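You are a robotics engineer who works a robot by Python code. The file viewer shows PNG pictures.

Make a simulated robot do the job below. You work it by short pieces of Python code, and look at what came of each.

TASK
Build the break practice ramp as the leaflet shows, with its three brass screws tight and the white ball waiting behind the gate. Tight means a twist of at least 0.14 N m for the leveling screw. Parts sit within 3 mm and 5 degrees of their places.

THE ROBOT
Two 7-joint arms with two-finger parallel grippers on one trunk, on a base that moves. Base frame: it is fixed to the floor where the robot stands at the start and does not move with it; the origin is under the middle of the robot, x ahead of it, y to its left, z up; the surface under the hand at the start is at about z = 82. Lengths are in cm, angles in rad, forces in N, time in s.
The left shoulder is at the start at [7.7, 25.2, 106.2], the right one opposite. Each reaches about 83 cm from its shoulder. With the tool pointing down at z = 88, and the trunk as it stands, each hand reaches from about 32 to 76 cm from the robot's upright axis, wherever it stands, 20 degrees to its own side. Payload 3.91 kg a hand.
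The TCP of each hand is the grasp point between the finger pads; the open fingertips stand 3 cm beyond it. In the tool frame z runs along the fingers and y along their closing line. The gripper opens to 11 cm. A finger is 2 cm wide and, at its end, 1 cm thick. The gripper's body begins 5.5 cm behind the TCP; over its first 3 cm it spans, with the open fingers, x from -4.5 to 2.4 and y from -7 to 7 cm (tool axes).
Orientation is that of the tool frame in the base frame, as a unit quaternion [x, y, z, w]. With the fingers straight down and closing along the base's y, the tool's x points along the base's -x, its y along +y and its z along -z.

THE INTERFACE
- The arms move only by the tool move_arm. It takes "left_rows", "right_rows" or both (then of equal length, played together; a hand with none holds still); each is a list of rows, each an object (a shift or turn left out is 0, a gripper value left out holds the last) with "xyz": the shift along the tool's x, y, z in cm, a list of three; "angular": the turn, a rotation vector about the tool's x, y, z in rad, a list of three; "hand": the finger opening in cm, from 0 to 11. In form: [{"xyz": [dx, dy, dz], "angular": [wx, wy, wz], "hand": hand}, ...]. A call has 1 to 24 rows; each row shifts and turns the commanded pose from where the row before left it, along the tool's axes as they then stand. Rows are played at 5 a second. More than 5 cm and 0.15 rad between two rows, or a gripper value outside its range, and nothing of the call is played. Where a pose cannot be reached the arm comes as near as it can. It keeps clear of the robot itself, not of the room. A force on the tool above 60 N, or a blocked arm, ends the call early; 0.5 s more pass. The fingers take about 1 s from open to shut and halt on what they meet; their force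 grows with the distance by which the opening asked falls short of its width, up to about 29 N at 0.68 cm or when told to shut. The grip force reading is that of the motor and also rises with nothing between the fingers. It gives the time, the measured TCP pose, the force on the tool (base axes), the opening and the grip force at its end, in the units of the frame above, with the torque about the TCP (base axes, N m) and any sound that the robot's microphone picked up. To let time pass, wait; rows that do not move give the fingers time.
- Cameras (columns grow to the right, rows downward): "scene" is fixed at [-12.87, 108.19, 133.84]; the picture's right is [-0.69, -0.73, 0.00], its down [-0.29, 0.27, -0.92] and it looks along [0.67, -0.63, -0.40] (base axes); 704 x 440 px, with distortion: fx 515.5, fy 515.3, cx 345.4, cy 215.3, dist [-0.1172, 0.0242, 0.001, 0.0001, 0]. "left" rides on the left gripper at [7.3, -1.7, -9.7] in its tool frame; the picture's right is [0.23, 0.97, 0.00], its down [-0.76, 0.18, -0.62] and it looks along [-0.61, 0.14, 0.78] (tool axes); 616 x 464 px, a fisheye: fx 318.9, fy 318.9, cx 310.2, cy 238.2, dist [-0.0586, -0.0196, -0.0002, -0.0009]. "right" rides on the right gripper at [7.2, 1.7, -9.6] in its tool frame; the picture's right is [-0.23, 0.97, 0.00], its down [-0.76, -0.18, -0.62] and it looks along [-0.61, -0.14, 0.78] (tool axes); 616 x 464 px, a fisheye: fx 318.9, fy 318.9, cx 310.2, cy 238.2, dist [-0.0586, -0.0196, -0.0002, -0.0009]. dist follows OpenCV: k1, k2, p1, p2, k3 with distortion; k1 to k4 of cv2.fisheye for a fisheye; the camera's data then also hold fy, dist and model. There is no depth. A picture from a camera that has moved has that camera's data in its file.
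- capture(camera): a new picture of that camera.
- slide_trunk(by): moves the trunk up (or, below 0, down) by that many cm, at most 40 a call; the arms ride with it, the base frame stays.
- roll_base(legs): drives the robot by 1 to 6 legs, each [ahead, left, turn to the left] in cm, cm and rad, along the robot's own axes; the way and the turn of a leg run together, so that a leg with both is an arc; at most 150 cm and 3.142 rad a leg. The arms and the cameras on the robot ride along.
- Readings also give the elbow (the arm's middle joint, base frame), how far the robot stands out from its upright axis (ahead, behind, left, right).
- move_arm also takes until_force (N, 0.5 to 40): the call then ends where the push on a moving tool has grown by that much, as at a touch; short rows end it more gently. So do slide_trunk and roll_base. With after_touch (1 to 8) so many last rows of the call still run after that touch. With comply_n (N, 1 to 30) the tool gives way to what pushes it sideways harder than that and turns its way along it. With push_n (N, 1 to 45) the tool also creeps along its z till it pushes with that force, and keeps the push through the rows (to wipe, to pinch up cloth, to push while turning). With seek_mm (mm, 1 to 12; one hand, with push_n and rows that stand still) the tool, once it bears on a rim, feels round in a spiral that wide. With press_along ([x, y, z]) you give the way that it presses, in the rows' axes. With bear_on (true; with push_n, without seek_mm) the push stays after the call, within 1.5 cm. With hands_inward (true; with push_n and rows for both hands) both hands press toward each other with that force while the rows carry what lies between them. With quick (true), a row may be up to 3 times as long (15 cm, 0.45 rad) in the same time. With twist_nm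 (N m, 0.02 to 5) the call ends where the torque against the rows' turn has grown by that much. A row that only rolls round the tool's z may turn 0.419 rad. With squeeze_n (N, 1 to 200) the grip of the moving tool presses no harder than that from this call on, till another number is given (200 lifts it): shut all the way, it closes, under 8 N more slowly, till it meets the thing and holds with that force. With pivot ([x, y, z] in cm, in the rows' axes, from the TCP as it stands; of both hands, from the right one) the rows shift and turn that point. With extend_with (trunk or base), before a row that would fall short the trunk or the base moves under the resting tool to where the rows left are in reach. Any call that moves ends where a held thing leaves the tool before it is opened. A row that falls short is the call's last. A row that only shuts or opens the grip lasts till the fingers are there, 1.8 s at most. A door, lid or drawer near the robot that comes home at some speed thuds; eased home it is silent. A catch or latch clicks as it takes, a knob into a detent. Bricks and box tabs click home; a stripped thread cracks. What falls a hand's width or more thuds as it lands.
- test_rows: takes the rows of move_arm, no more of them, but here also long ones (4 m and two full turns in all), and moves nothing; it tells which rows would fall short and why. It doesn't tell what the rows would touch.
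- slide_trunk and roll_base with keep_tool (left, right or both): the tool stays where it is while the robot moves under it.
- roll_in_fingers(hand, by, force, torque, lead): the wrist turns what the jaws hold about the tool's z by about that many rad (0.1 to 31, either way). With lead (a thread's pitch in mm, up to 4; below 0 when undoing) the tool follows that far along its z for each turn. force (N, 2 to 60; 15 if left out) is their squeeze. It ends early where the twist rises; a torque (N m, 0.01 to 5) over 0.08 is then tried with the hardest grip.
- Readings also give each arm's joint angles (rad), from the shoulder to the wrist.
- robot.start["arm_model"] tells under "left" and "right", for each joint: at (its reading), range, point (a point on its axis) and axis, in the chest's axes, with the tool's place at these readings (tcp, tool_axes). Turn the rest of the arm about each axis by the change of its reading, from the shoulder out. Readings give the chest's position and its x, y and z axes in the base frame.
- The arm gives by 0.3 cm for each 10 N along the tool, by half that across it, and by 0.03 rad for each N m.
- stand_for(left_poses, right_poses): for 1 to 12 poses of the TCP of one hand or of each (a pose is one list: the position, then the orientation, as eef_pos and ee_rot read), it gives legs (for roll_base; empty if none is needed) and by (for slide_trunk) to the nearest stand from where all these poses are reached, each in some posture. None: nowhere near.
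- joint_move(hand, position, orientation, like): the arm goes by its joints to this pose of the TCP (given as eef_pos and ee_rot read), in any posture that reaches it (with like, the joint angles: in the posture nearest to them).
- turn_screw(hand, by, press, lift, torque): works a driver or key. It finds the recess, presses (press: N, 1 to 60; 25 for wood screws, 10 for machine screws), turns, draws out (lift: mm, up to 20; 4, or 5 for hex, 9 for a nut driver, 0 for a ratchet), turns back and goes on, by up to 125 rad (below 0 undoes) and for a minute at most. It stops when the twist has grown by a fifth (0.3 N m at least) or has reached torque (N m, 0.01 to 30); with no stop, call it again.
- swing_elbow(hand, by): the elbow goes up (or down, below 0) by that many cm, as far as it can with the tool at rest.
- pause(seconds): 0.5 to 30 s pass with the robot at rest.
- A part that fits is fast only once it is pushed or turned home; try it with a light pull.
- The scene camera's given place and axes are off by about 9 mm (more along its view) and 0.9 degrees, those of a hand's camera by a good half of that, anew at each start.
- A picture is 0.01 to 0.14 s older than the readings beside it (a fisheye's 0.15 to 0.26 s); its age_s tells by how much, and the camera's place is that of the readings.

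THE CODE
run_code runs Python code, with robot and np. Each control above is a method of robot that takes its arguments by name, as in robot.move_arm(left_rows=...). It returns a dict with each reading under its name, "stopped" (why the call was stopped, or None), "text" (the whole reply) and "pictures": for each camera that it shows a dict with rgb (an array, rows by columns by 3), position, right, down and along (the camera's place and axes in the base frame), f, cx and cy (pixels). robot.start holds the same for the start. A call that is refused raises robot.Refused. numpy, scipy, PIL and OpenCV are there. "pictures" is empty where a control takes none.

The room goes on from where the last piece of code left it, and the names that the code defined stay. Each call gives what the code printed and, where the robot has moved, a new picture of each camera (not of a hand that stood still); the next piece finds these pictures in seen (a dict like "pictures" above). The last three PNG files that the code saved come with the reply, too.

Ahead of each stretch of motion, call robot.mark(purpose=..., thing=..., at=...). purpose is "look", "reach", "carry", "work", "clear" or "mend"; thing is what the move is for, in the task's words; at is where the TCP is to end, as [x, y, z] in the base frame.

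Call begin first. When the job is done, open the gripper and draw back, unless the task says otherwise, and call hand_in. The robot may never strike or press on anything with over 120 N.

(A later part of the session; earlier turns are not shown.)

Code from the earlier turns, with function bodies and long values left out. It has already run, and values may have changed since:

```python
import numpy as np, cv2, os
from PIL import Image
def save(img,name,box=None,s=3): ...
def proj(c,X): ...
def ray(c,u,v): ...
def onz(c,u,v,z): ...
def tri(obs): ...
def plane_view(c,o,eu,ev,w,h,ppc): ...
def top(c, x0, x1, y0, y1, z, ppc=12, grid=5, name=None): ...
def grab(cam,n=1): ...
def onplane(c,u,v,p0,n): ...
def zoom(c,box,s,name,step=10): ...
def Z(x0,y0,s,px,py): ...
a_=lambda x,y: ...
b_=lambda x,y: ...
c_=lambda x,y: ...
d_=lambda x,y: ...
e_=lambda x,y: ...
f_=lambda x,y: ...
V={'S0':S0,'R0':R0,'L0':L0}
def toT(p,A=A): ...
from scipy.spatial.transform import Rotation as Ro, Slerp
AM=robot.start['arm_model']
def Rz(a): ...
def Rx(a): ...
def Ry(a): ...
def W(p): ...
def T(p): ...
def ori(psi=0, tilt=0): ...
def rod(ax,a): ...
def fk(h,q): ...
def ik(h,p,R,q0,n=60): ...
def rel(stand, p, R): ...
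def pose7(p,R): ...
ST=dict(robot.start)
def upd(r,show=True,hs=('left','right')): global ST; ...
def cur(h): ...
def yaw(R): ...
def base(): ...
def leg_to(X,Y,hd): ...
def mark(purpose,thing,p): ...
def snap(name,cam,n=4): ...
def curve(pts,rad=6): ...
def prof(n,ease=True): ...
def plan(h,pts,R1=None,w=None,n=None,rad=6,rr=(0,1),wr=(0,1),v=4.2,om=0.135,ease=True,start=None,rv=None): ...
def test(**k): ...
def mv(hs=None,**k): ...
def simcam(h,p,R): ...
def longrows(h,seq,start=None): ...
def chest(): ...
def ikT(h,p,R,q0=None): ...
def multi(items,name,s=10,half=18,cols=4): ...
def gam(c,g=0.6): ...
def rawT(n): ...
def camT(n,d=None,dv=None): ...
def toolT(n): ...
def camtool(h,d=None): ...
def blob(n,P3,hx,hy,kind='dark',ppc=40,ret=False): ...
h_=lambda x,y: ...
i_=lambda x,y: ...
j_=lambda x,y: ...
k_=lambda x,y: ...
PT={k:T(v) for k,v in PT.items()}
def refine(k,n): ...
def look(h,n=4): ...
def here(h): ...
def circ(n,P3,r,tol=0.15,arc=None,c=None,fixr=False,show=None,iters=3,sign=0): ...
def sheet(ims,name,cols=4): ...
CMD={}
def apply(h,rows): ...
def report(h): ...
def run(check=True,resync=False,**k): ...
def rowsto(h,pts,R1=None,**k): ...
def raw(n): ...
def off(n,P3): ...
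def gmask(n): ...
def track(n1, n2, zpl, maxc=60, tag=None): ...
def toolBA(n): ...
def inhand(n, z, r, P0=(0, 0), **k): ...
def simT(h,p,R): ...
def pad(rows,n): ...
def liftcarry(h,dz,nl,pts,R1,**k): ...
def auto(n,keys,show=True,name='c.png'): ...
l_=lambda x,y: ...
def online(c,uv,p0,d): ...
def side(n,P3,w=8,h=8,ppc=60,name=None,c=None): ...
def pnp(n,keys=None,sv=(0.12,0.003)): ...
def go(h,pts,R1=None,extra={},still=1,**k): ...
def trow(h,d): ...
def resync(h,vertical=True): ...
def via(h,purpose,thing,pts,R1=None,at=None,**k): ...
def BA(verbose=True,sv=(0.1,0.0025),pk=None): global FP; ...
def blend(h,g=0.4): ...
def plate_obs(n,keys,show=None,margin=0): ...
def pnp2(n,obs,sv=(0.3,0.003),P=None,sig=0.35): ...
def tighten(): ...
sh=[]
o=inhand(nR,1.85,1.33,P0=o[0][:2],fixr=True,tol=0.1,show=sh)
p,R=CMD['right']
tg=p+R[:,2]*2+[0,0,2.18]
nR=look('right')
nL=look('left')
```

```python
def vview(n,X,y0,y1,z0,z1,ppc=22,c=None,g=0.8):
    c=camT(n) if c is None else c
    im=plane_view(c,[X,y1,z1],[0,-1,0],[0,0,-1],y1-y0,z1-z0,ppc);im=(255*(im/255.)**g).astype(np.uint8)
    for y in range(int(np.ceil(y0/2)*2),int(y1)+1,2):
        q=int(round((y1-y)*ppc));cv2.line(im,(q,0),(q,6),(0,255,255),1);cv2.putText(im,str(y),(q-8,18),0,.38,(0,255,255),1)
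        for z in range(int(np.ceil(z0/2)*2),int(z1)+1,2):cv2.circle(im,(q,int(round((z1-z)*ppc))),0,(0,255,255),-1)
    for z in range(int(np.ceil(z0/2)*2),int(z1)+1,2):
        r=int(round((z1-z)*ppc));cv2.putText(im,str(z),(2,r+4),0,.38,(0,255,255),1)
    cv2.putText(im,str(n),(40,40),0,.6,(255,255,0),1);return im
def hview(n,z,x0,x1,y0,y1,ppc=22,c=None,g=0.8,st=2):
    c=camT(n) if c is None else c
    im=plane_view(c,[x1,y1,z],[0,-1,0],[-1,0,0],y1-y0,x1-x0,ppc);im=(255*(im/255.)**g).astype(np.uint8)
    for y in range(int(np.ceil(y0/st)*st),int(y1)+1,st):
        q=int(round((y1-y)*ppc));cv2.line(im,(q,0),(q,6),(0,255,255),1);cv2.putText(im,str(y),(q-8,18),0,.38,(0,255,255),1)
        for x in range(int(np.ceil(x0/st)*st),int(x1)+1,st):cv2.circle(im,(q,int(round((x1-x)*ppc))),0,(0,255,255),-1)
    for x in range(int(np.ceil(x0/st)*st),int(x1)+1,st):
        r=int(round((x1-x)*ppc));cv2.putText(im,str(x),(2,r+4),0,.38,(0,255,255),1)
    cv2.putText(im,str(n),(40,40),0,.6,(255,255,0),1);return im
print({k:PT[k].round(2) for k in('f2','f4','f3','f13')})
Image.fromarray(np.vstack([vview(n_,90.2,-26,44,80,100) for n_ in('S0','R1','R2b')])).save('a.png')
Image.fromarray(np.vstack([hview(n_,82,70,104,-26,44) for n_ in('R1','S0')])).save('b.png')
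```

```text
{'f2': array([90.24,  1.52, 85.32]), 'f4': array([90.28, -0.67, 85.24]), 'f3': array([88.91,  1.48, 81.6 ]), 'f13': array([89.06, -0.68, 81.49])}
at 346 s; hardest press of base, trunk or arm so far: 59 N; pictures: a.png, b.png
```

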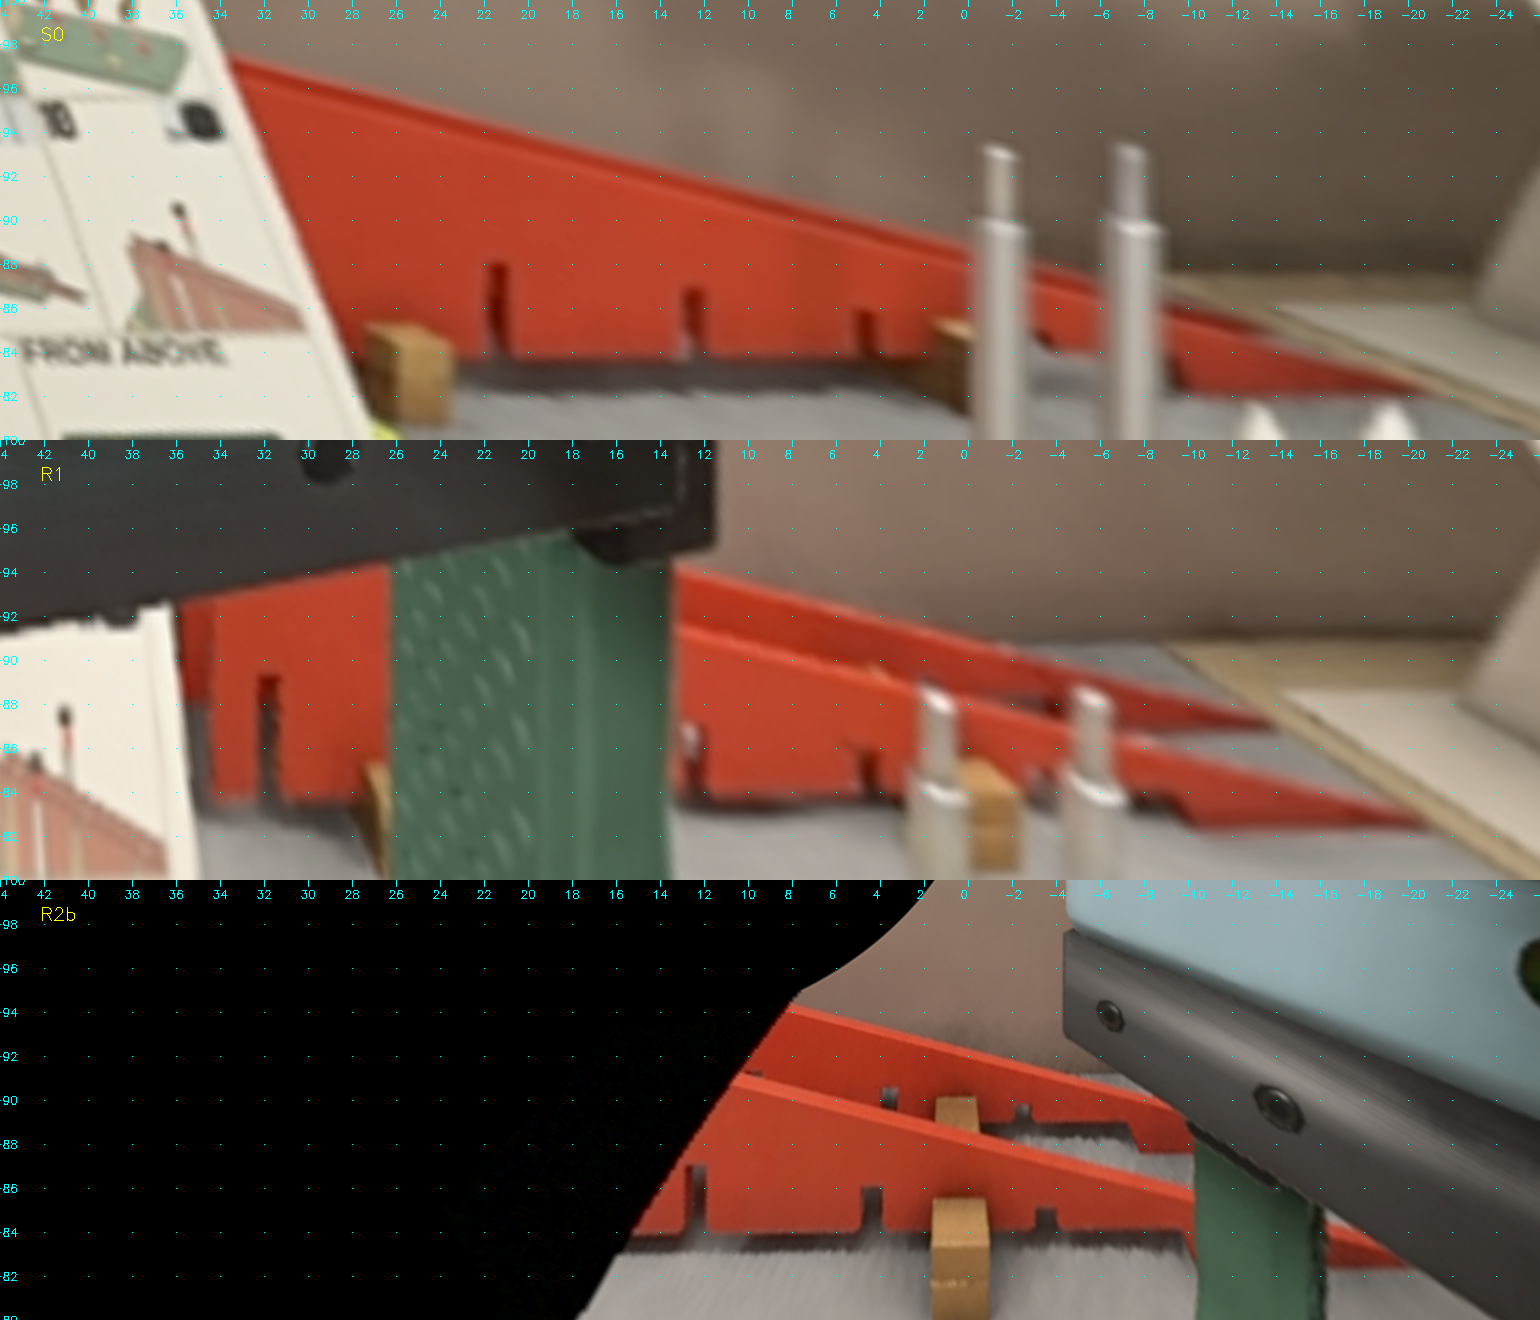

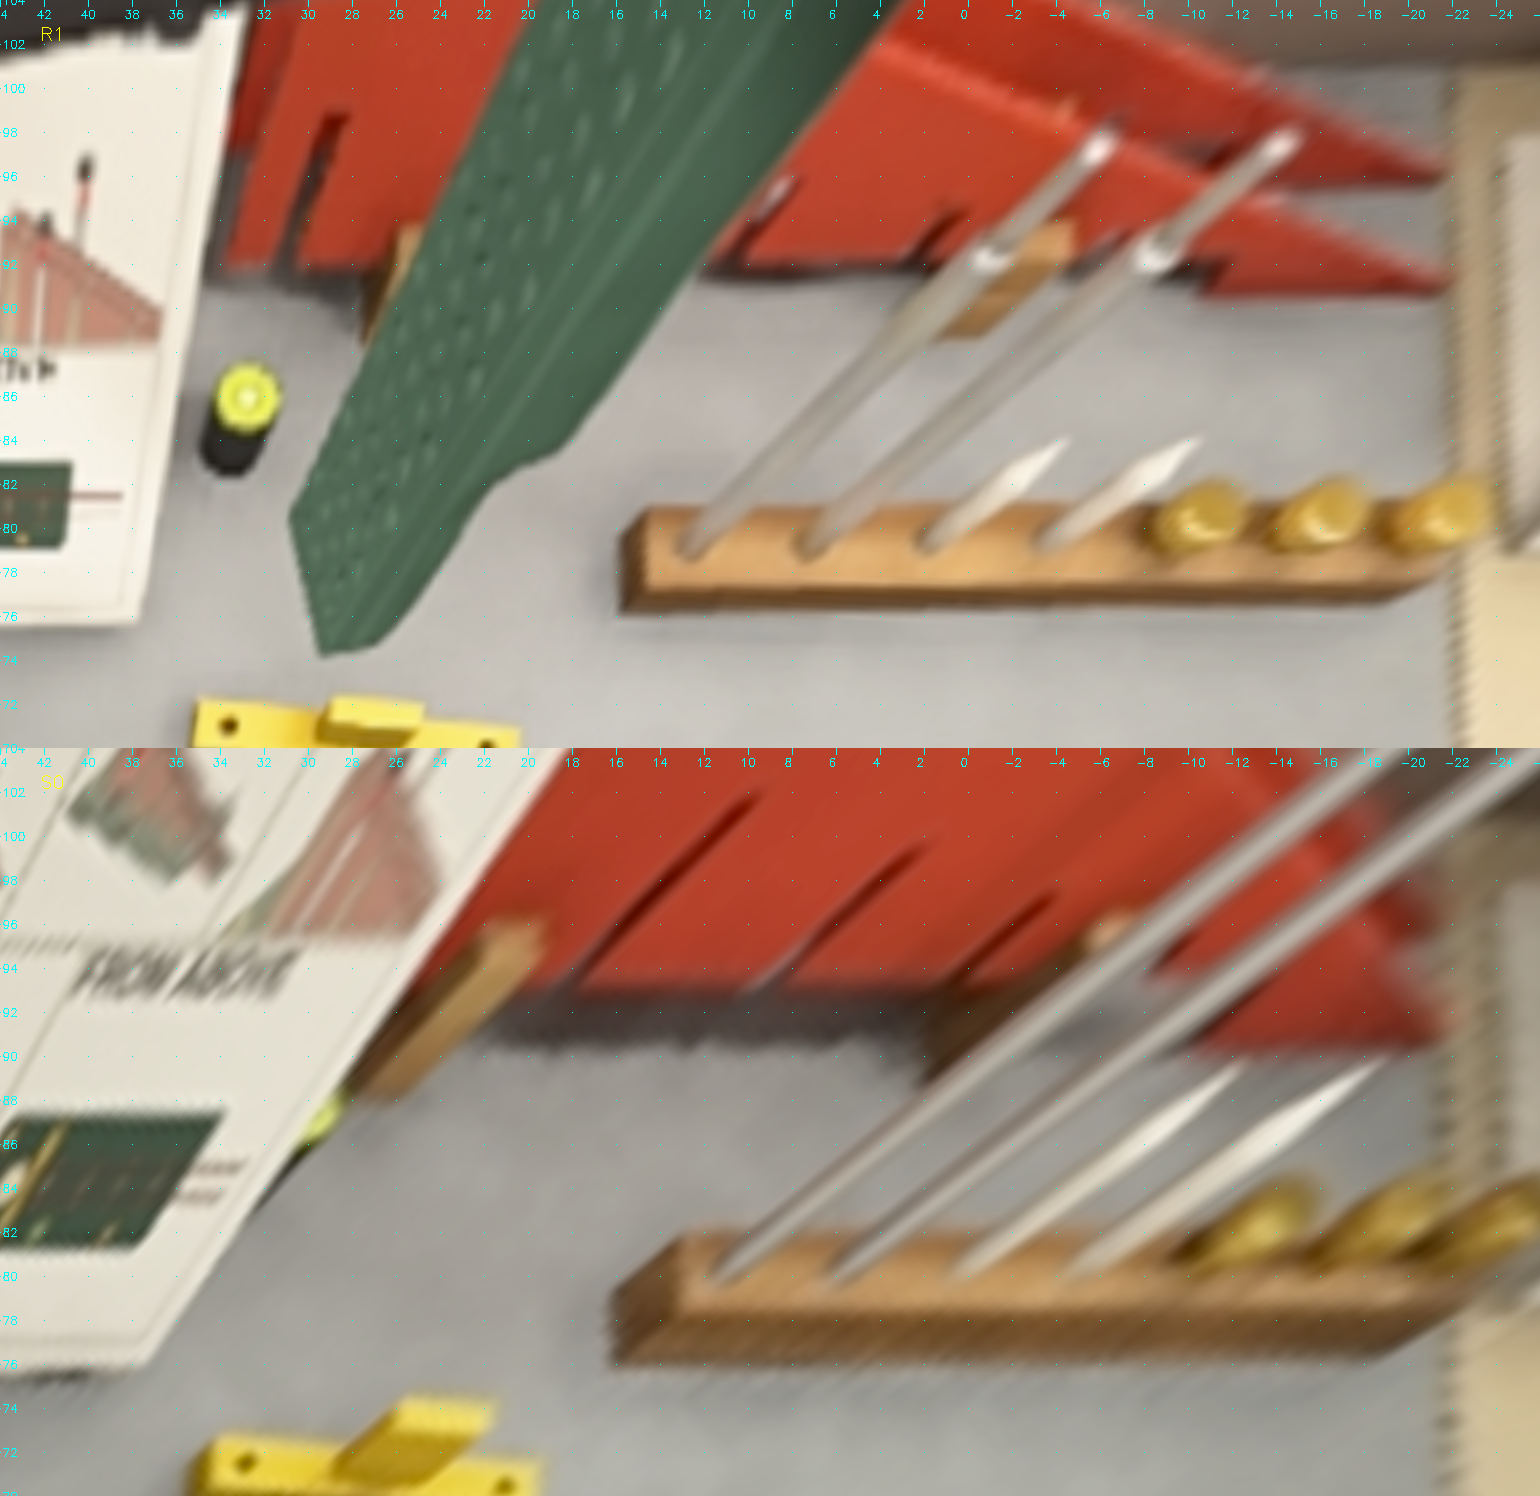

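```python
def boxpts(lo,hi,s=1.0):
    ax=[np.linspace(l,h,max(2,int(np.ceil((h-l)/s))+1)) for l,h in zip(lo,hi)];G=np.stack(np.meshgrid(*ax,indexing='ij'),-1).reshape(-1,3)
    on=np.any((np.abs(G-lo)<1e-6)|(np.abs(G-hi)<1e-6),1);return G[on]
def sdbox(P,lo,hi):
    lo=np.array(lo,float);hi=np.array(hi,float);q=np.abs(P-(lo+hi)/2)-(hi-lo)/2
    return np.linalg.norm(np.maximum(q,0),axis=-1)+np.minimum(q.max(-1),0)
def sdcap(P,a,b,r):
    d=b-a;t=np.clip((P-a)@d/(d@d),0,1);return np.linalg.norm(P-a-t[:,None]*d,axis=1)-r
def cylpts(x,y,r,z0,z1):return np.array([[x+r*np.cos(a),y+r*np.sin(a),z] for a in np.arange(8)*np.pi/4 for z in np.linspace(z0,z1,max(2,int(z1-z0)+1))])
def railpts(X,y0):
    return np.array([[x,y0-u,z] for x in(X,X+.6) for u in np.arange(0,56.5,1) for z in np.linspace(83.8 if u<44 else 82,max(82.1,96.9-0.262*u),max(2,int(14-0.25*u)))])
ENV={}
ENV['leaf']=np.array([[75.6+15.2*t,y,82+26.4*t] for t in np.linspace(0,1,45) for y in np.r_[37.8,np.arange(39,81,1.5)]]+[[90.8+2*t,y,108.4-26.4*t] for t in np.linspace(0,1,30) for y in(37.8,40,44)])
ENV['railN']=railpts(90.2,34.5);ENV['railF']=railpts(95.2,34.5)
ENV['blocks']=np.vstack([boxpts(np.array([88.6,y,82]),np.array([97,y+2.3,85.4])) for y in(-0.7,25)])
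ENV['posts']=np.vstack([cylpts(78,y,.7,83,99.8) for y in(13.7,8.6)]);ENV['pins']=np.vstack([cylpts(78.1,y,.6,83,89) for y in(3.5,-1.7)])
ENV['strip']=boxpts(np.array([76.2,-19.5,82]),np.array([80,16,83.8]))
for nm,y,zt in(('rib3',-5.0,89.7),('rib1',-8.5,94.8),('rib5',-12,85.6),('rib2',-15.5,92.1),('rib4',-19,87.6)):ENV[nm]=boxpts(np.array([50.6,y-.45,83.5]),np.array([58,y+.45,zt]))
ENV['wall']=np.array([[100.8,y,z] for y in np.arange(-30,45,1.5) for z in np.arange(82,135,1.5)])
ENV['socks']=np.vstack([cylpts(PT[k][0],PT[k][1],1.4,84,87) for k in('kF','kN')])
ENV['screws']=np.vstack([cylpts(PT[k][0],PT[k][1],1.4,84,85.7) for k in('hA','hB','hC')])
ENV['gate']=np.vstack([boxpts(np.array([68,20.7,82]),np.array([72,35.4,82.9])),boxpts(np.array([69,26,82]),np.array([71,30.3,85]))])
ENV['ball']=cylpts(65.8,73.8,2.9,82,88.8)
ENV['leaf2']=np.array([[81+12*t,y,82+22*t] for t in np.linspace(0,1,20) for y in np.arange(-60,-23.5,1.5)])
def handsd(P,w,h='right'):
    s=1 if h=='right' else -1
    d=[sdbox(P,[-4.5,-7,-8.5],[2.4,7,-5.5]),sdbox(P,[-4.5,-7,-12.5],[3.2,7,-8.5]),sdcap(P,np.array([0,0,-14.]),np.array([0,0,-20.]),4.8),sdcap(P,np.array([8.6,1.8*s,-11.5]),np.array([10,2.*s,-14.]),2.4),sdcap(P,np.array([3,.6*s,-14.5]),np.array([9,1.8*s,-13.]),1.5)]
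    for g in(1,-1):
        a,b=sorted([g*w/2,g*(w/2+1.05)]);d.append(sdbox(P,[-1,a,0],[1,b,3.03]))
        a,b=sorted([g*w/2,g*(w/2+1.5)]);d.append(sdbox(P,[-1.1,a,-5.5],[1.1,b,0.2]))
    return np.min(d,0)
def clear(h,p,R,w,arm=None,skip=(),top=3):
    out=[]
    for k,E in ENV.items():
        if k in skip:continue
        out.append((round(float(handsd((E-p)@R,w,h).min()),1),k))
        if arm is not None:out.append((round(float(min(sdcap(E,arm[1],arm[3],6).min(),sdcap(E,arm[3],arm[5],6).min())),1),'arm-'+k))
    return sorted(out)[:top]
def armT(h,p,R,q0=None,ch=None):
    cp,ca=chest() if ch is None else ch;q,err,mg,pts=ik(h,ca.T@(np.array(p)-cp),ca.T@R,ST[h+'_joint angles'] if q0 is None else q0,40);return q,err,mg,cp+pts@ca.T
sh=[]
for n_ in('R1','R0'):print(circ(n_,PT['vial'],1.35,0.2,show=sh)[:3])
print(circ('R45',PT['vh'],1.5,0.15,show=sh,sign=1)[:3]);sheet(sh,'a.png',3)
vial=np.array([83.5,33.45,84.0])
for tilt in(15,25,35,45):
    for psi in(20,35,50,65,80):
        R=ori(psi,tilt);p=vial-R@[0.5,0,3.0];q,err,mg,pts=armT('right',p,R,[1.8,.6,-1.5,1.3,-1.6,1.3,-2.5])
        print(tilt,psi,clear('right',p,R,4.2,pts),'err %.1f mg %.2f'%(err,mg),q.round(1),pts[3].round(0))
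```

```text
(array([83.63095147, 33.61656233, 84.56023395]), np.float64(1.300624003140879), np.float64(0.0407867523045895))
(array([83.64100602, 33.35957111, 84.56023395]), np.float64(1.3062053092289587), np.float64(0.04664286450281374))
(array([50.0344998 , 39.13536859, 83.87400321]), np.float64(1.5119574292489453), np.float64(0.014292423102708396))
15 20 [(-1.4, 'leaf'), (1.9, 'railN'), (4.5, 'blocks')] err 0.0 mg 0.31 [ 1.8  0.3 -1.7  0.8 -1.7  1.1 -2.7] [ 55.  13. 112.]
15 35 [(-0.7, 'leaf'), (0.6, 'railN'), (4.7, 'blocks')] err 0.3 mg 0.00 [ 1.7  0.3 -1.6  0.8 -1.7  1.1 -3. ] [ 55.  13. 112.]
15 50 [(0.0, 'railN'), (0.1, 'leaf'), (4.4, 'blocks')] err 7.3 mg 0.00 [ 1.7  0.3 -1.6  0.7 -1.6  1.1 -3. ] [ 55.  13. 112.]
15 65 [(-0.4, 'railN'), (0.8, 'leaf'), (4.3, 'blocks')] err 14.5 mg 0.00 [ 1.7  0.2 -1.5  0.6 -1.6  1.2 -3. ] [ 55.  14. 111.]
15 80 [(-0.4, 'railN'), (1.4, 'leaf'), (3.7, 'posts')] err 22.5 mg 0.00 [ 1.7  0.2 -1.4  0.4 -1.6  1.2 -3. ] [ 54.  17. 111.]
25 20 [(-0.3, 'leaf'), (3.4, 'railN'), (4.6, 'blocks')] err 0.0 mg 0.55 [ 1.8  0.4 -1.7  1.1 -1.9  0.9 -2.5] [ 55.   9. 113.]
25 35 [(0.6, 'leaf'), (2.0, 'railN'), (4.7, 'blocks')] err 0.0 mg 0.16 [ 1.7  0.4 -1.7  1.1 -1.8  0.9 -2.8] [ 55.   8. 112.]
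25 50 [(0.8, 'railN'), (1.6, 'leaf'), (4.4, 'blocks')] err 5.3 mg 0.00 [ 1.7  0.4 -1.6  1.  -1.6  0.9 -3. ] [ 54.   8. 112.]
25 65 [(0.2, 'railN'), (2.5, 'leaf'), (3.9, 'posts')] err 13.9 mg 0.00 [ 1.6  0.4 -1.4  0.8 -1.6  1.  -3. ] [ 54.   9. 110.]
25 80 [(-0.2, 'railN'), (1.5, 'posts'), (3.1, 'leaf')] err 22.5 mg 0.00 [ 1.6  0.3 -1.3  0.6 -1.5  1.2 -3. ] [ 54.  12. 109.]
35 20 [(1.1, 'leaf'), (3.8, 'gate'), (4.5, 'railN')] err 0.0 mg 0.71 [ 1.8  0.5 -1.8  1.3 -2.2  0.8 -2.2] [ 54.   6. 113.]
35 35 [(2.2, 'leaf'), (3.3, 'railN'), (3.8, 'gate')] err 0.0 mg 0.38 [ 1.8  0.5 -1.8  1.2 -1.9  0.7 -2.6] [ 54.   5. 113.]
35 50 [(1.9, 'railN'), (2.8, 'leaf'), (3.5, 'arm-posts')] err 4.1 mg 0.00 [ 1.7  0.5 -1.7  1.1 -1.6  0.7 -3. ] [ 54.   5. 112.]
35 65 [(0.8, 'railN'), (1.3, 'arm-posts'), (2.9, 'posts')] err 14.8 mg 0.00 [ 1.5  0.5 -1.3  1.  -1.6  0.9 -3. ] [ 53.   6. 108.]
35 80 [(-0.2, 'posts'), (0.1, 'railN'), (0.2, 'arm-posts')] err 24.1 mg 0.00 [ 1.5  0.4 -1.1  0.7 -1.5  1.1 -3. ] [ 53.  10. 107.]
45 20 [(1.3, 'gate'), (1.9, 'leaf'), (4.6, 'railN')] err 0.0 mg 0.35 [ 1.7  0.6 -1.7  1.4 -2.5  0.8 -2. ] [ 53.   4. 111.]
45 35 [(1.2, 'gate'), (2.5, 'leaf'), (4.0, 'railN')] err 0.0 mg 0.61 [ 1.7  0.6 -1.8  1.3 -2.3  0.5 -2.3] [ 53.   3. 112.]
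45 50 [(2.2, 'arm-posts'), (2.7, 'gate'), (3.0, 'railN')] err 3.1 mg 0.00 [ 1.7  0.6 -1.8  1.2 -1.6  0.4 -3. ] [ 53.   2. 112.]
45 65 [(-1.0, 'arm-posts'), (0.1, 'posts'), (1.5, 'railN')] err 17.2 mg 0.00 [ 1.4  0.5 -1.1  1.  -1.6  0.8 -3. ] [ 51.   4. 104.]
45 80 [(-3.0, 'arm-posts'), (-1.4, 'posts'), (0.3, 'railN')] err 26.7 mg 0.00 [ 1.4  0.4 -0.9  0.7 -1.5  1.1 -3. ] [ 52.   9. 104.]
at 346 s; hardest press of base, trunk or arm so far: 59 N; pictures: a.png
```

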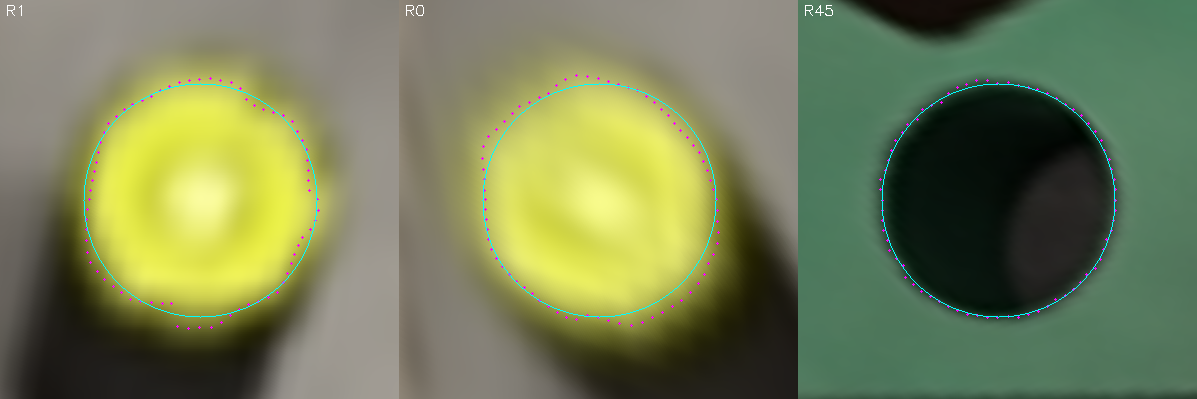

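```python
vial=np.array([83.6,33.5,84.0])
for tilt in(-20,-25,-30,-35,-40):
    for psi in(25,35,45,55):
        R=ori(psi-180,tilt);p=vial-R@[-0.5,0,3.0];q,err,mg,pts=armT('right',p,R,[1.8,.6,-1.5,1.3,-1.6,1.3,0.4])
        print(tilt,psi,clear('right',p,R,4.2,pts),'err %.1f mg %.2f'%(err,mg),q.round(1),pts[3].round(0))
for psi in(0,35,60,90):
    R=ori(psi-180,-30);p=PT['vh']+[0,0,.2]-R@[-0.5,0,3.0];q,err,mg,pts=armT('right',p,R,[1.5,.9,-1.5,2.2,-1.9,1.3,0.4])
    print(psi,clear('right',p,R,4.2,pts),'err %.1f mg %.2f'%(err,mg),q.round(1),pts[3].round(0))
```

```text
-20 25 [(0.4, 'leaf'), (2.4, 'railN'), (4.6, 'blocks')] err 0.0 mg 0.77 [ 1.7  0.4 -1.6  0.9 -1.8  1.   0.4] [ 55.  11. 111.]
-20 35 [(1.2, 'leaf'), (2.3, 'railN'), (4.7, 'blocks')] err 0.0 mg 0.78 [ 1.7  0.4 -1.6  0.9 -1.8  1.   0.2] [ 55.  10. 111.]
-20 45 [(0.5, 'leaf'), (1.8, 'railN'), (4.5, 'blocks')] err 0.0 mg 0.77 [ 1.7  0.4 -1.5  0.9 -1.7  1.  -0. ] [ 54.  10. 111.]
-20 55 [(-0.2, 'leaf'), (1.1, 'railN'), (4.2, 'blocks')] err 0.0 mg 0.76 [ 1.7  0.4 -1.5  0.8 -1.6  1.1 -0.3] [ 54.  11. 111.]
-25 25 [(1.1, 'leaf'), (3.5, 'railN'), (4.6, 'blocks')] err 0.0 mg 0.83 [ 1.7  0.4 -1.6  1.1 -1.9  1.   0.5] [ 54.   9. 111.]
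-25 35 [(1.8, 'leaf'), (3.3, 'railN'), (4.7, 'blocks')] err 0.0 mg 0.84 [ 1.7  0.4 -1.6  1.  -1.8  0.9  0.3] [ 54.   8. 111.]
-25 45 [(1.7, 'leaf'), (2.4, 'railN'), (4.5, 'blocks')] err 0.0 mg 0.84 [ 1.7  0.4 -1.5  1.  -1.8  0.9  0. ] [ 54.   8. 110.]
-25 55 [(1.2, 'leaf'), (1.5, 'railN'), (4.2, 'blocks')] err 0.0 mg 0.83 [ 1.7  0.4 -1.5  0.9 -1.7  1.  -0.3] [ 54.   8. 110.]
-30 25 [(1.7, 'leaf'), (4.1, 'railN'), (4.6, 'blocks')] err 0.0 mg 0.83 [ 1.7  0.5 -1.6  1.2 -2.   0.9  0.6] [ 54.   7. 111.]
-30 35 [(2.2, 'leaf'), (3.7, 'railN'), (4.7, 'blocks')] err 0.0 mg 0.90 [ 1.7  0.5 -1.6  1.1 -1.9  0.9  0.4] [ 54.   6. 110.]
-30 45 [(2.5, 'leaf'), (2.9, 'railN'), (4.5, 'blocks')] err 0.0 mg 0.90 [ 1.6  0.5 -1.5  1.1 -1.8  0.9  0. ] [ 54.   6. 110.]
-30 55 [(2.0, 'railN'), (2.5, 'leaf'), (3.7, 'arm-posts')] err 0.0 mg 0.89 [ 1.6  0.5 -1.4  1.  -1.7  0.9 -0.3] [ 54.   6. 109.]
-35 25 [(1.9, 'leaf'), (4.2, 'railN'), (4.6, 'blocks')] err 0.0 mg 0.70 [ 1.7  0.5 -1.6  1.2 -2.2  0.8  0.8] [ 54.   5. 110.]
-35 35 [(2.3, 'leaf'), (3.8, 'railN'), (4.8, 'blocks')] err 0.0 mg 0.84 [ 1.6  0.5 -1.6  1.2 -2.   0.8  0.4] [ 53.   5. 110.]
-35 45 [(2.6, 'leaf'), (3.4, 'railN'), (4.2, 'arm-posts')] err 0.0 mg 0.95 [ 1.6  0.5 -1.5  1.2 -1.8  0.8  0.1] [ 53.   4. 109.]
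-35 55 [(2.3, 'railN'), (2.6, 'arm-posts'), (3.0, 'leaf')] err 0.0 mg 0.94 [ 1.6  0.5 -1.4  1.1 -1.7  0.8 -0.3] [ 53.   5. 109.]
-40 25 [(2.0, 'leaf'), (4.2, 'railN'), (4.7, 'blocks')] err 0.0 mg 0.55 [ 1.6  0.6 -1.6  1.3 -2.3  0.8  0.9] [ 53.   4. 110.]
-40 35 [(2.4, 'leaf'), (3.8, 'railN'), (4.7, 'gate')] err 0.0 mg 0.72 [ 1.6  0.6 -1.5  1.3 -2.1  0.7  0.5] [ 53.   3. 109.]
-40 45 [(2.8, 'leaf'), (3.6, 'railN'), (3.7, 'arm-posts')] err 0.0 mg 0.96 [ 1.6  0.6 -1.5  1.2 -1.9  0.7  0.1] [ 52.   3. 108.]
-40 55 [(1.7, 'arm-posts'), (2.8, 'railN'), (3.1, 'leaf')] err 0.0 mg 0.98 [ 1.5  0.6 -1.4  1.1 -1.7  0.7 -0.3] [ 52.   3. 108.]
0 [(4.0, 'socks'), (10.7, 'screws'), (14.6, 'arm-socks')] err 0.0 mg 0.33 [ 1.7  0.3 -1.9  2.2 -2.4  1.7  2.2] [ 55.  13. 111.]
35 [(4.3, 'socks'), (6.5, 'screws'), (11.0, 'arm-rib1')] err 0.0 mg 0.23 [ 1.5  0.5 -1.7  2.3 -2.6  1.4  1.4] [ 52.   4. 106.]
60 [(5.3, 'socks'), (6.0, 'arm-rib1'), (6.8, 'screws')] err 0.0 mg 0.24 [ 1.4  0.7 -1.5  2.3 -2.5  1.2  0.8] [ 49.  -1. 104.]
90 [(6.1, 'arm-rib1'), (6.6, 'socks'), (8.3, 'screws')] err 0.0 mg 0.36 [ 1.4  0.7 -1.5  2.2 -2.1  1.   0.1] [ 49.  -2. 105.]
at 346 s; hardest press of base, trunk or arm so far: 59 N; pictures: none, as the robot has not moved
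```

```python
def step_ik(h,q,p,R,gain=0.0):
    rg=np.array(AM[h]['range']);mid=rg.mean(1);half=(rg[:,1]-rg[:,0])/2;q=np.array(q,float)
    for it in range(6):
        pp,RR,pts,axs=fk(h,q);e=np.r_[(p-pp)/20,Ro.from_matrix(R@RR.T).as_rotvec()]
        J=np.vstack([np.cross(axs,pp-pts).T/20,axs.T]);Jp=J.T@np.linalg.inv(J@J.T+1e-4*np.eye(6))
        q=np.clip(q+Jp@e+(np.eye(7)-Jp@J)@(-(q-mid)/half**2*gain)*(it==0),rg[:,0],rg[:,1])
    return q,fk(h,q)[2]
def sim(h,rows,w=None,skip=(),gain=0.12,held=None,verbose=True,start=None,q=None,ch=None):
    cp,ca=chest() if ch is None else ch;p,R=CMD[h] if start is None else start;q=ST[h+'_joint angles'] if q is None else q
    w=ST[h+'_gripper_width'] if w is None else w;best={};el=[]
    for i,r in enumerate(rows):
        p=p+R@np.array(r.get('xyz',[0,0,0]),float);R=R@Ro.from_rotvec(r.get('angular',[0,0,0])).as_matrix()
        if r.get('hand',0)>0:w=r['hand']
        q,pts=step_ik(h,q,ca.T@(p-cp),ca.T@R,gain);pts=cp+pts@ca.T;el.append(pts[3])
        for d,k in clear(h,p,R,w,pts,skip,top=6):
            if d<best.get(k,(99,))[0]:best[k]=(d,i)
        if held is not None:
            Hp=p+held@R.T
            for k,E in ENV.items():
                if k in skip:continue
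                if np.linalg.norm(E-Hp.mean(0),axis=1).min()>50:continue
                d=round(float(cKDTree(E).query(Hp)[0].min()),1)
                if d<best.get('held-'+k,(99,))[0]:best['held-'+k]=(d,i)
    if verbose:print(len(rows),'rows; clear',sorted([(v[0],k,v[1]) for k,v in best.items()])[:6],'q',q.round(2),'elbow end',el[-1].round(0),'min z',np.min(np.array(el)[:,2]).round(0))
    return q
from scipy.spatial import cKDTree
resync('right',False);p0=CMD['right'][0]
Rv=ori(-142,-27);vial=np.array([83.62,33.5,84.56])
gp=lambda top,dz:np.array(top)+[0,0,-dz]-Rv@[-0.45,0,3.0]
pg=gp(vial,0.6);print(pg,[ (pg+Rv@[x,0,3.03]).round(2) for x in(-1,1)])
ph=pg-Rv[:,2]*1.5+[0,0,2.0]
rows=rowsto('right',[p0+[0,0,8],[66,24,98],ph-Rv[:,2]*5,ph],Rv,rad=[5,10,3],rr=(.1,.8),w=4.4)
for g in(0,0.12,0.3):sim('right',rows,gain=g)
test(right_rows=rows)
```

```text
[82.86270704 32.90833789 86.8373153 ] [array([83.24, 33.21, 83.68]), array([84.65, 34.3 , 84.59])]
13 rows; clear [(0.8, 'screws', 0), (1.8, 'leaf', 12), (4.1, 'railN', 12), (4.7, 'arm-rib1', 0), (5.1, 'blocks', 12), (5.5, 'posts', 9)] q [ 1.41  0.42 -0.92  1.17 -2.23  1.25  0.11] elbow end [ 52.   8. 104.] min z 103.0
13 rows; clear [(0.8, 'screws', 0), (1.8, 'leaf', 12), (4.1, 'railN', 12), (4.8, 'arm-rib1', 0), (5.1, 'blocks', 12), (5.5, 'posts', 9)] q [ 1.45  0.45 -1.02  1.17 -2.17  1.2   0.14] elbow end [ 52.   7. 106.] min z 103.0
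13 rows; clear [(0.8, 'screws', 0), (1.8, 'leaf', 12), (4.1, 'railN', 12), (4.8, 'arm-rib1', 0), (5.1, 'blocks', 12), (5.5, 'posts', 9)] q [ 1.5   0.47 -1.12  1.17 -2.1   1.16  0.17] elbow end [ 53.   6. 107.] min z 103.0
every row is in reach
at 346 s; hardest press of base, trunk or arm so far: 59 N; pictures: scene
```

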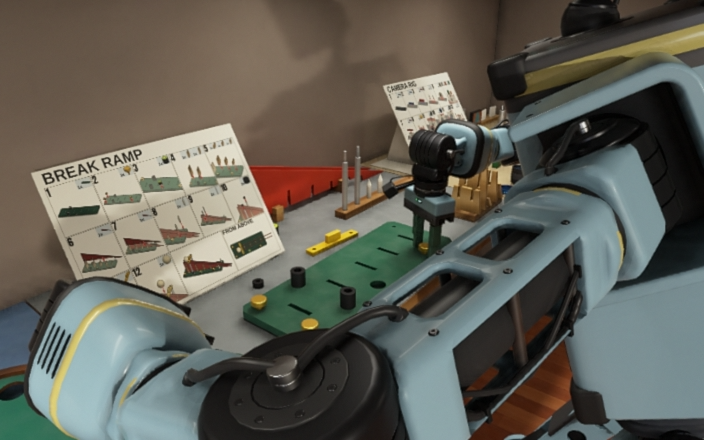

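```python
ph=pg-Rv[:,2]*3.5+[0,0,0.6]
rows=rowsto('right',[p0+[0,0,8],[66,24,98],ph-Rv[:,2]*4,ph],Rv,rad=[5,10,3],rr=(.1,.8),w=4.4,v=3.8)+[{},{}]
sim('right',rows)
mark('reach','level vial',pg)
run(right_rows=rows)
nR=look('right');nL=look('left');print(nR,nL)
zoom(gam(V[nR],.8),(220,110,420,290),6,'a.png')
```

```text
16 rows; clear [(0.8, 'screws', 0), (2.4, 'leaf', 12), (4.7, 'arm-rib1', 0), (4.8, 'railN', 13), (5.4, 'posts', 10), (5.5, 'blocks', 13)] q [ 1.45  0.48 -1.04  1.23 -2.15  1.21  0.17] elbow end [ 52.   6. 106.] min z 103.0
t 349.5 stopped: None
  right T [81.53 32.19 90.82] yaw -141.9 z [ 0.357  0.279 -0.891] F [-0.5  0.1  0.5] M [0.04 0.01 0.  ] w 4.41 g 0.1 q [ 1.42  0.46 -0.96  1.24 -2.2   1.25  0.15] el [ 52.   6. 105.]
  | right joints allow a turn about the tool's z of: [3.142, -3.316]
  | hardest press of base, trunk or arm so far: 59 N
  | stops so far: 1
  seen [81.43 31.96 90.69] cmd [81.61 31.93 90.56] d [-0.18  0.03  0.14] eef d [-0.08  0.26  0.26] rot d [0.     0.0029 0.0028]
R54 L55
at 350 s; hardest press of base, trunk or arm so far: 59 N; pictures: scene, right, a.png
```

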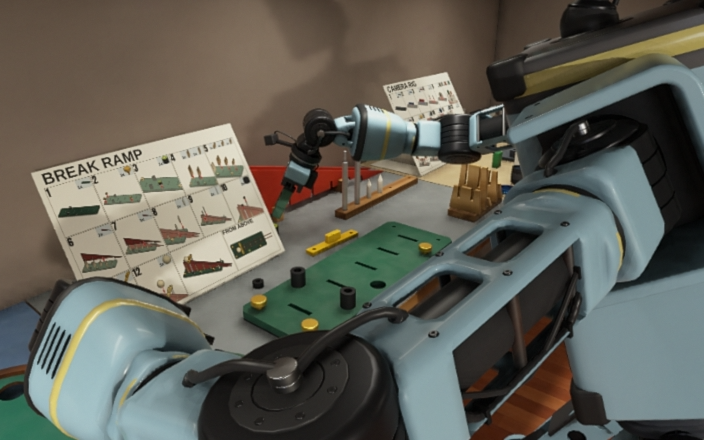

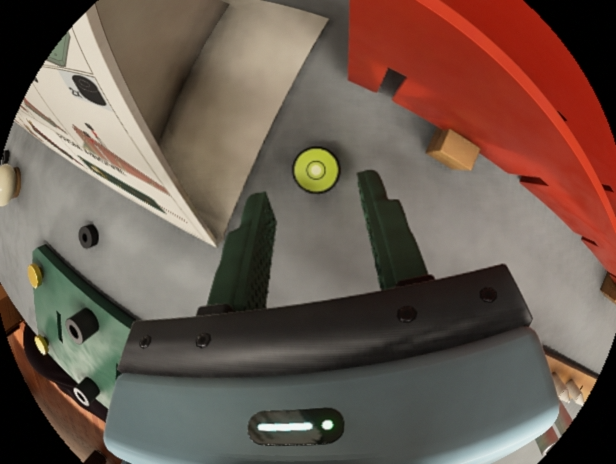

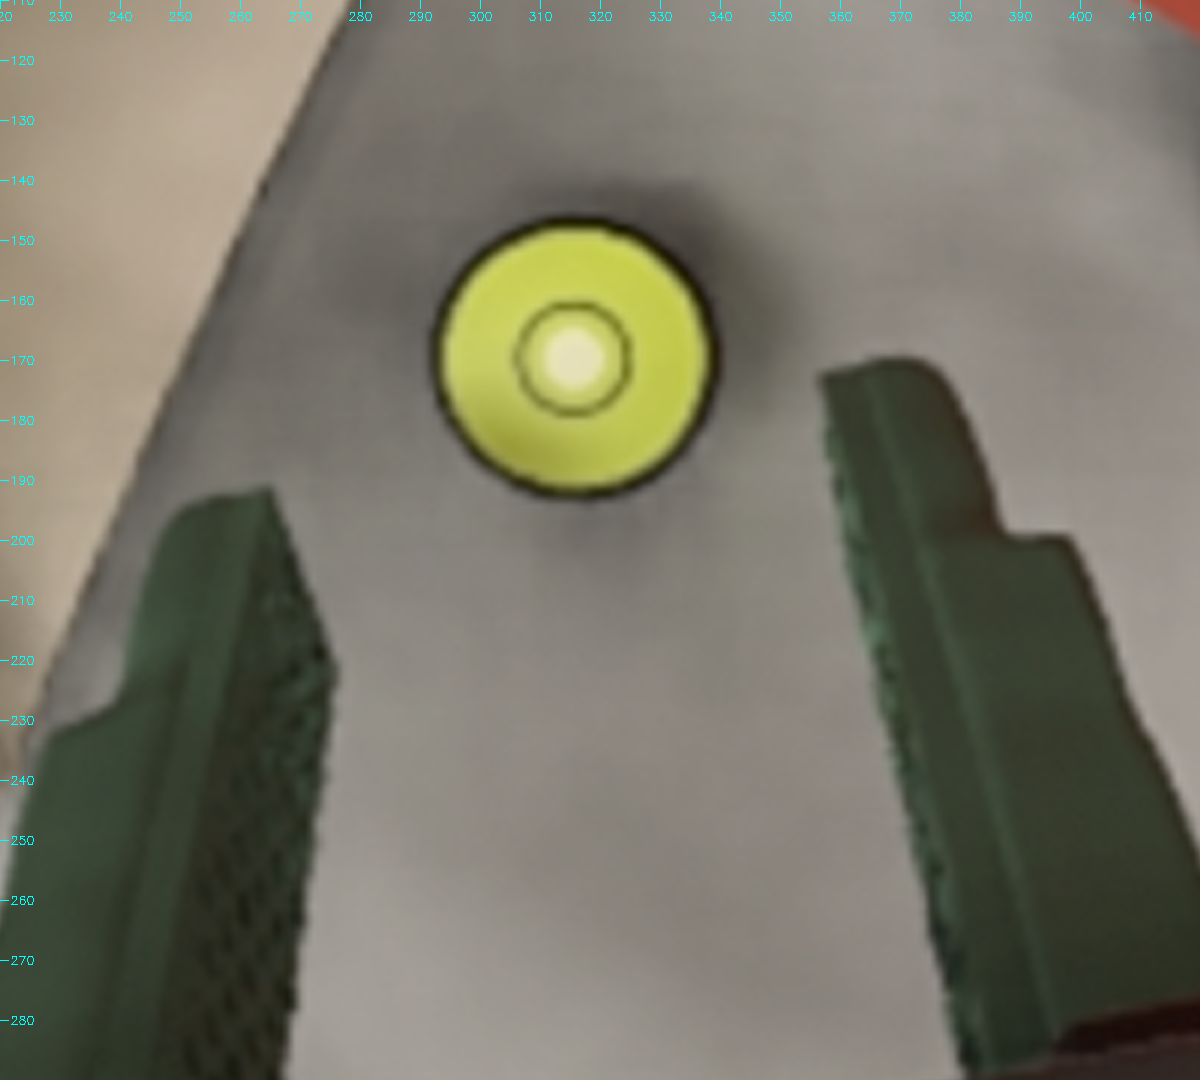

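```python
sh=[];c=raw(nR);o=circ(nR,onz(c,315.7,169.6,84.56),1.45,0.08,c=c,show=sh,sign=1);print(o,off(nR,o[0]))
o2=circ(nR,o[0],1.32,0.08,c=c,sign=-1);print(o2)
print('leaflet corner',onz(c,217,246,82),'back',onz(c,328,19,82))
for uv in((160,148),(100,30)):print(onplane(c,*uv,[75.6,0,82],np.array([26.4,0,-15.2])))
S3=snap('S3','scene');zoom(S3,(250,100,350,230),9,'a.png');p,R=toolT(nR)
cs=camT('S3')
im=plane_view(cs,p+R@[16,1.8,-26],-R[:,0],R[:,2],26,32,30)
for x in range(-10,17,2):
    cv2.putText(im,str(x),(int((16-x)*30)-6,14),0,.4,(0,255,255),1)
    for z in range(-26,7,2):cv2.circle(im,(int((16-x)*30),int((z+26)*30)),1,(0,255,255),-1);cv2.putText(im,str(z),(2,int((z+26)*30)+4),0,.4,(0,255,255),1)
Image.fromarray(im).save('b.png');print(R[:,1]@(p-cs['position'])/np.linalg.norm(p-cs['position']))
```

```text
(array([83.63870594, 33.64759561, 84.56      ]), np.float64(1.4630121023480485), np.float64(0.007892089645530453), (np.float64(315.7099380680445), np.float64(169.66232011770248))) [ 2.21271515  1.69204859 -6.13150727]
(array([83.63817647, 33.65618716, 84.56      ]), np.float64(1.3178560135960184), np.float64(0.008204851267712199), (np.float64(315.5784531882047), np.float64(169.6076495092907)))
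leaflet corner [75.23353771 38.10813733 82.        ] back [94.52701146 38.1920485  82.        ]
[82.51003199 38.33798966 94.00163451]
[85.45857095 38.570592   99.12278112]
0.9223739852093592
at 350 s; hardest press of base, trunk or arm so far: 59 N; pictures: a.png, b.png
```

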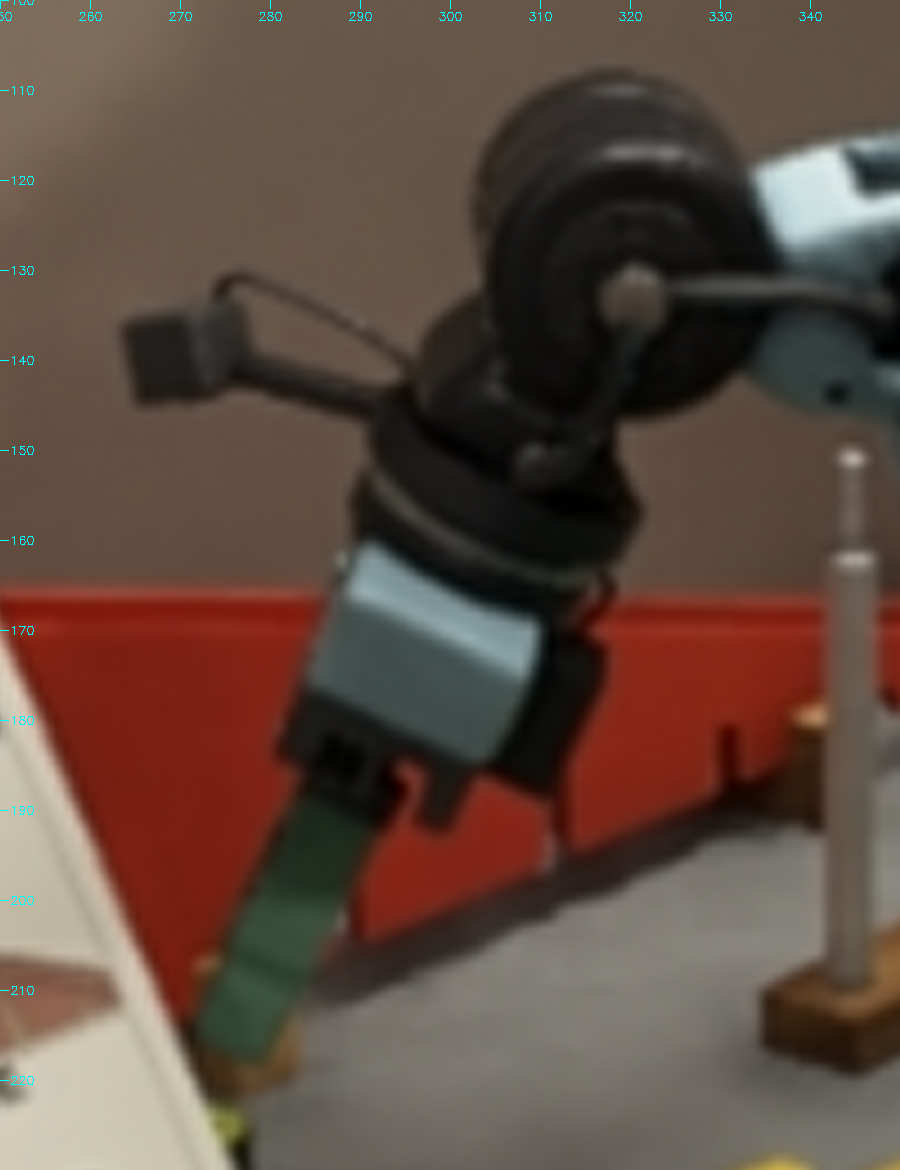

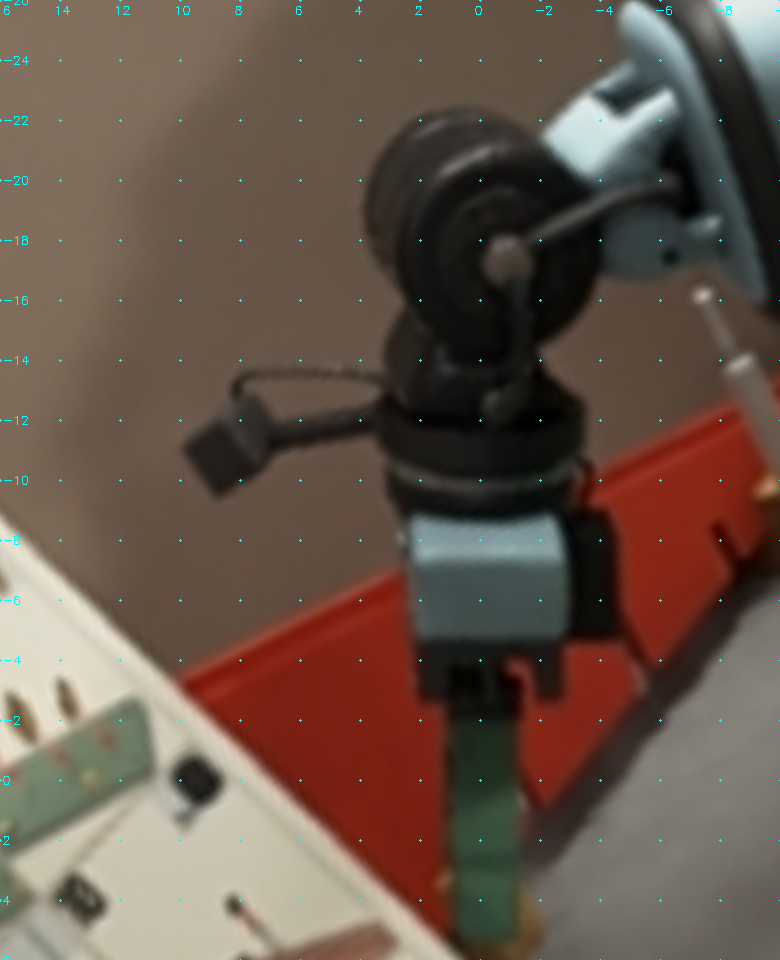

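```python
def handsd(P,w,h='right'):
    s=1 if h=='right' else -1
    d=[sdbox(P,[-4.5,-7,-8.5],[2.4,7,-5.5]),sdbox(P,[-4.5,-7,-11.5],[2.6,7,-8.5]),sdcap(P,np.array([0,0,-13.]),np.array([0,0,-19.5]),4.3),sdcap(P,np.array([8.5,1.8*s,-10.8]),np.array([8.3,2.*s,-12.]),1.9),sdcap(P,np.array([3,.6*s,-12.5]),np.array([8,1.8*s,-12.]),1.3)]
    for g in(1,-1):
        a,b=sorted([g*w/2,g*(w/2+1.05)]);d.append(sdbox(P,[-1,a,0],[1,b,3.03]))
        a,b=sorted([g*w/2,g*(w/2+1.5)]);d.append(sdbox(P,[-1.1,a,-5.5],[1.1,b,0.2]))
    return np.min(d,0)
blend('right',0.4);top=CMD['right'][0]+off(nR,o[0]);tg=gp(top,0.75);print(tg)
rows=rowsto('right',[tg+[-.15,-.1,1.6],tg],Rv,v=1.0,rad=1)+[{},{}];sim('right',rows)
run(right_rows=rows,until_force=7)
nR=look('right');c=raw(nR);o=circ(nR,onz(c,315,200,84.56),1.32,0.4,c=c,sign=-1);o=circ(nR,o[0],1.32,0.1,c=c,sign=-1);print(o,'want',(top-tg).round(2),'got',off(nR,o[0]).round(2))
zoom(gam(V[nR],.8),(220,110,420,290),5,'a.png')
```

```text
[82.93535697 33.17422406 86.75156166]
8 rows; clear [(1.7, 'leaf', 2), (3.2, 'railN', 5), (4.6, 'blocks', 5), (6.2, 'arm-posts', 5), (6.6, 'gate', 5), (6.7, 'posts', 0)] q [ 1.44  0.4  -1.06  1.07 -2.16  1.12  0.12] elbow end [ 52.   8. 105.] min z 104.0
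t 352.1 stopped: None
  right T [83.14 33.12 86.53] yaw -141.6 z [ 0.353  0.285 -0.891] F [0.2 0.7 0.1] M [ 0.01 -0.02  0.01] w 4.41 g 0.0 q [ 1.41  0.38 -0.98  1.05 -2.21  1.14  0.08] el [ 52.   9. 104.]
  | right joints allow a turn about the tool's z of: [3.316, -3.142]
  | hardest press of base, trunk or arm so far: 59 N
  | stops so far: 1
  seen [82.97 32.99 86.4 ] cmd [82.94 33.17 86.75] d [ 0.03 -0.18 -0.35] eef d [ 0.2  -0.06 -0.22] rot d [-0.0005  0.0028  0.0023]
(array([83.99738619, 33.82132228, 84.56      ]), np.float64(1.3605760387157324), np.float64(0.032405040395091955), (np.float64(312.99253064630886), np.float64(200.50063186394934))) want [ 0.76  0.59 -2.13] got [ 1.03  0.83 -1.84]
at 352 s; hardest press of base, trunk or arm so far: 59 N; pictures: scene, right, a.png
```

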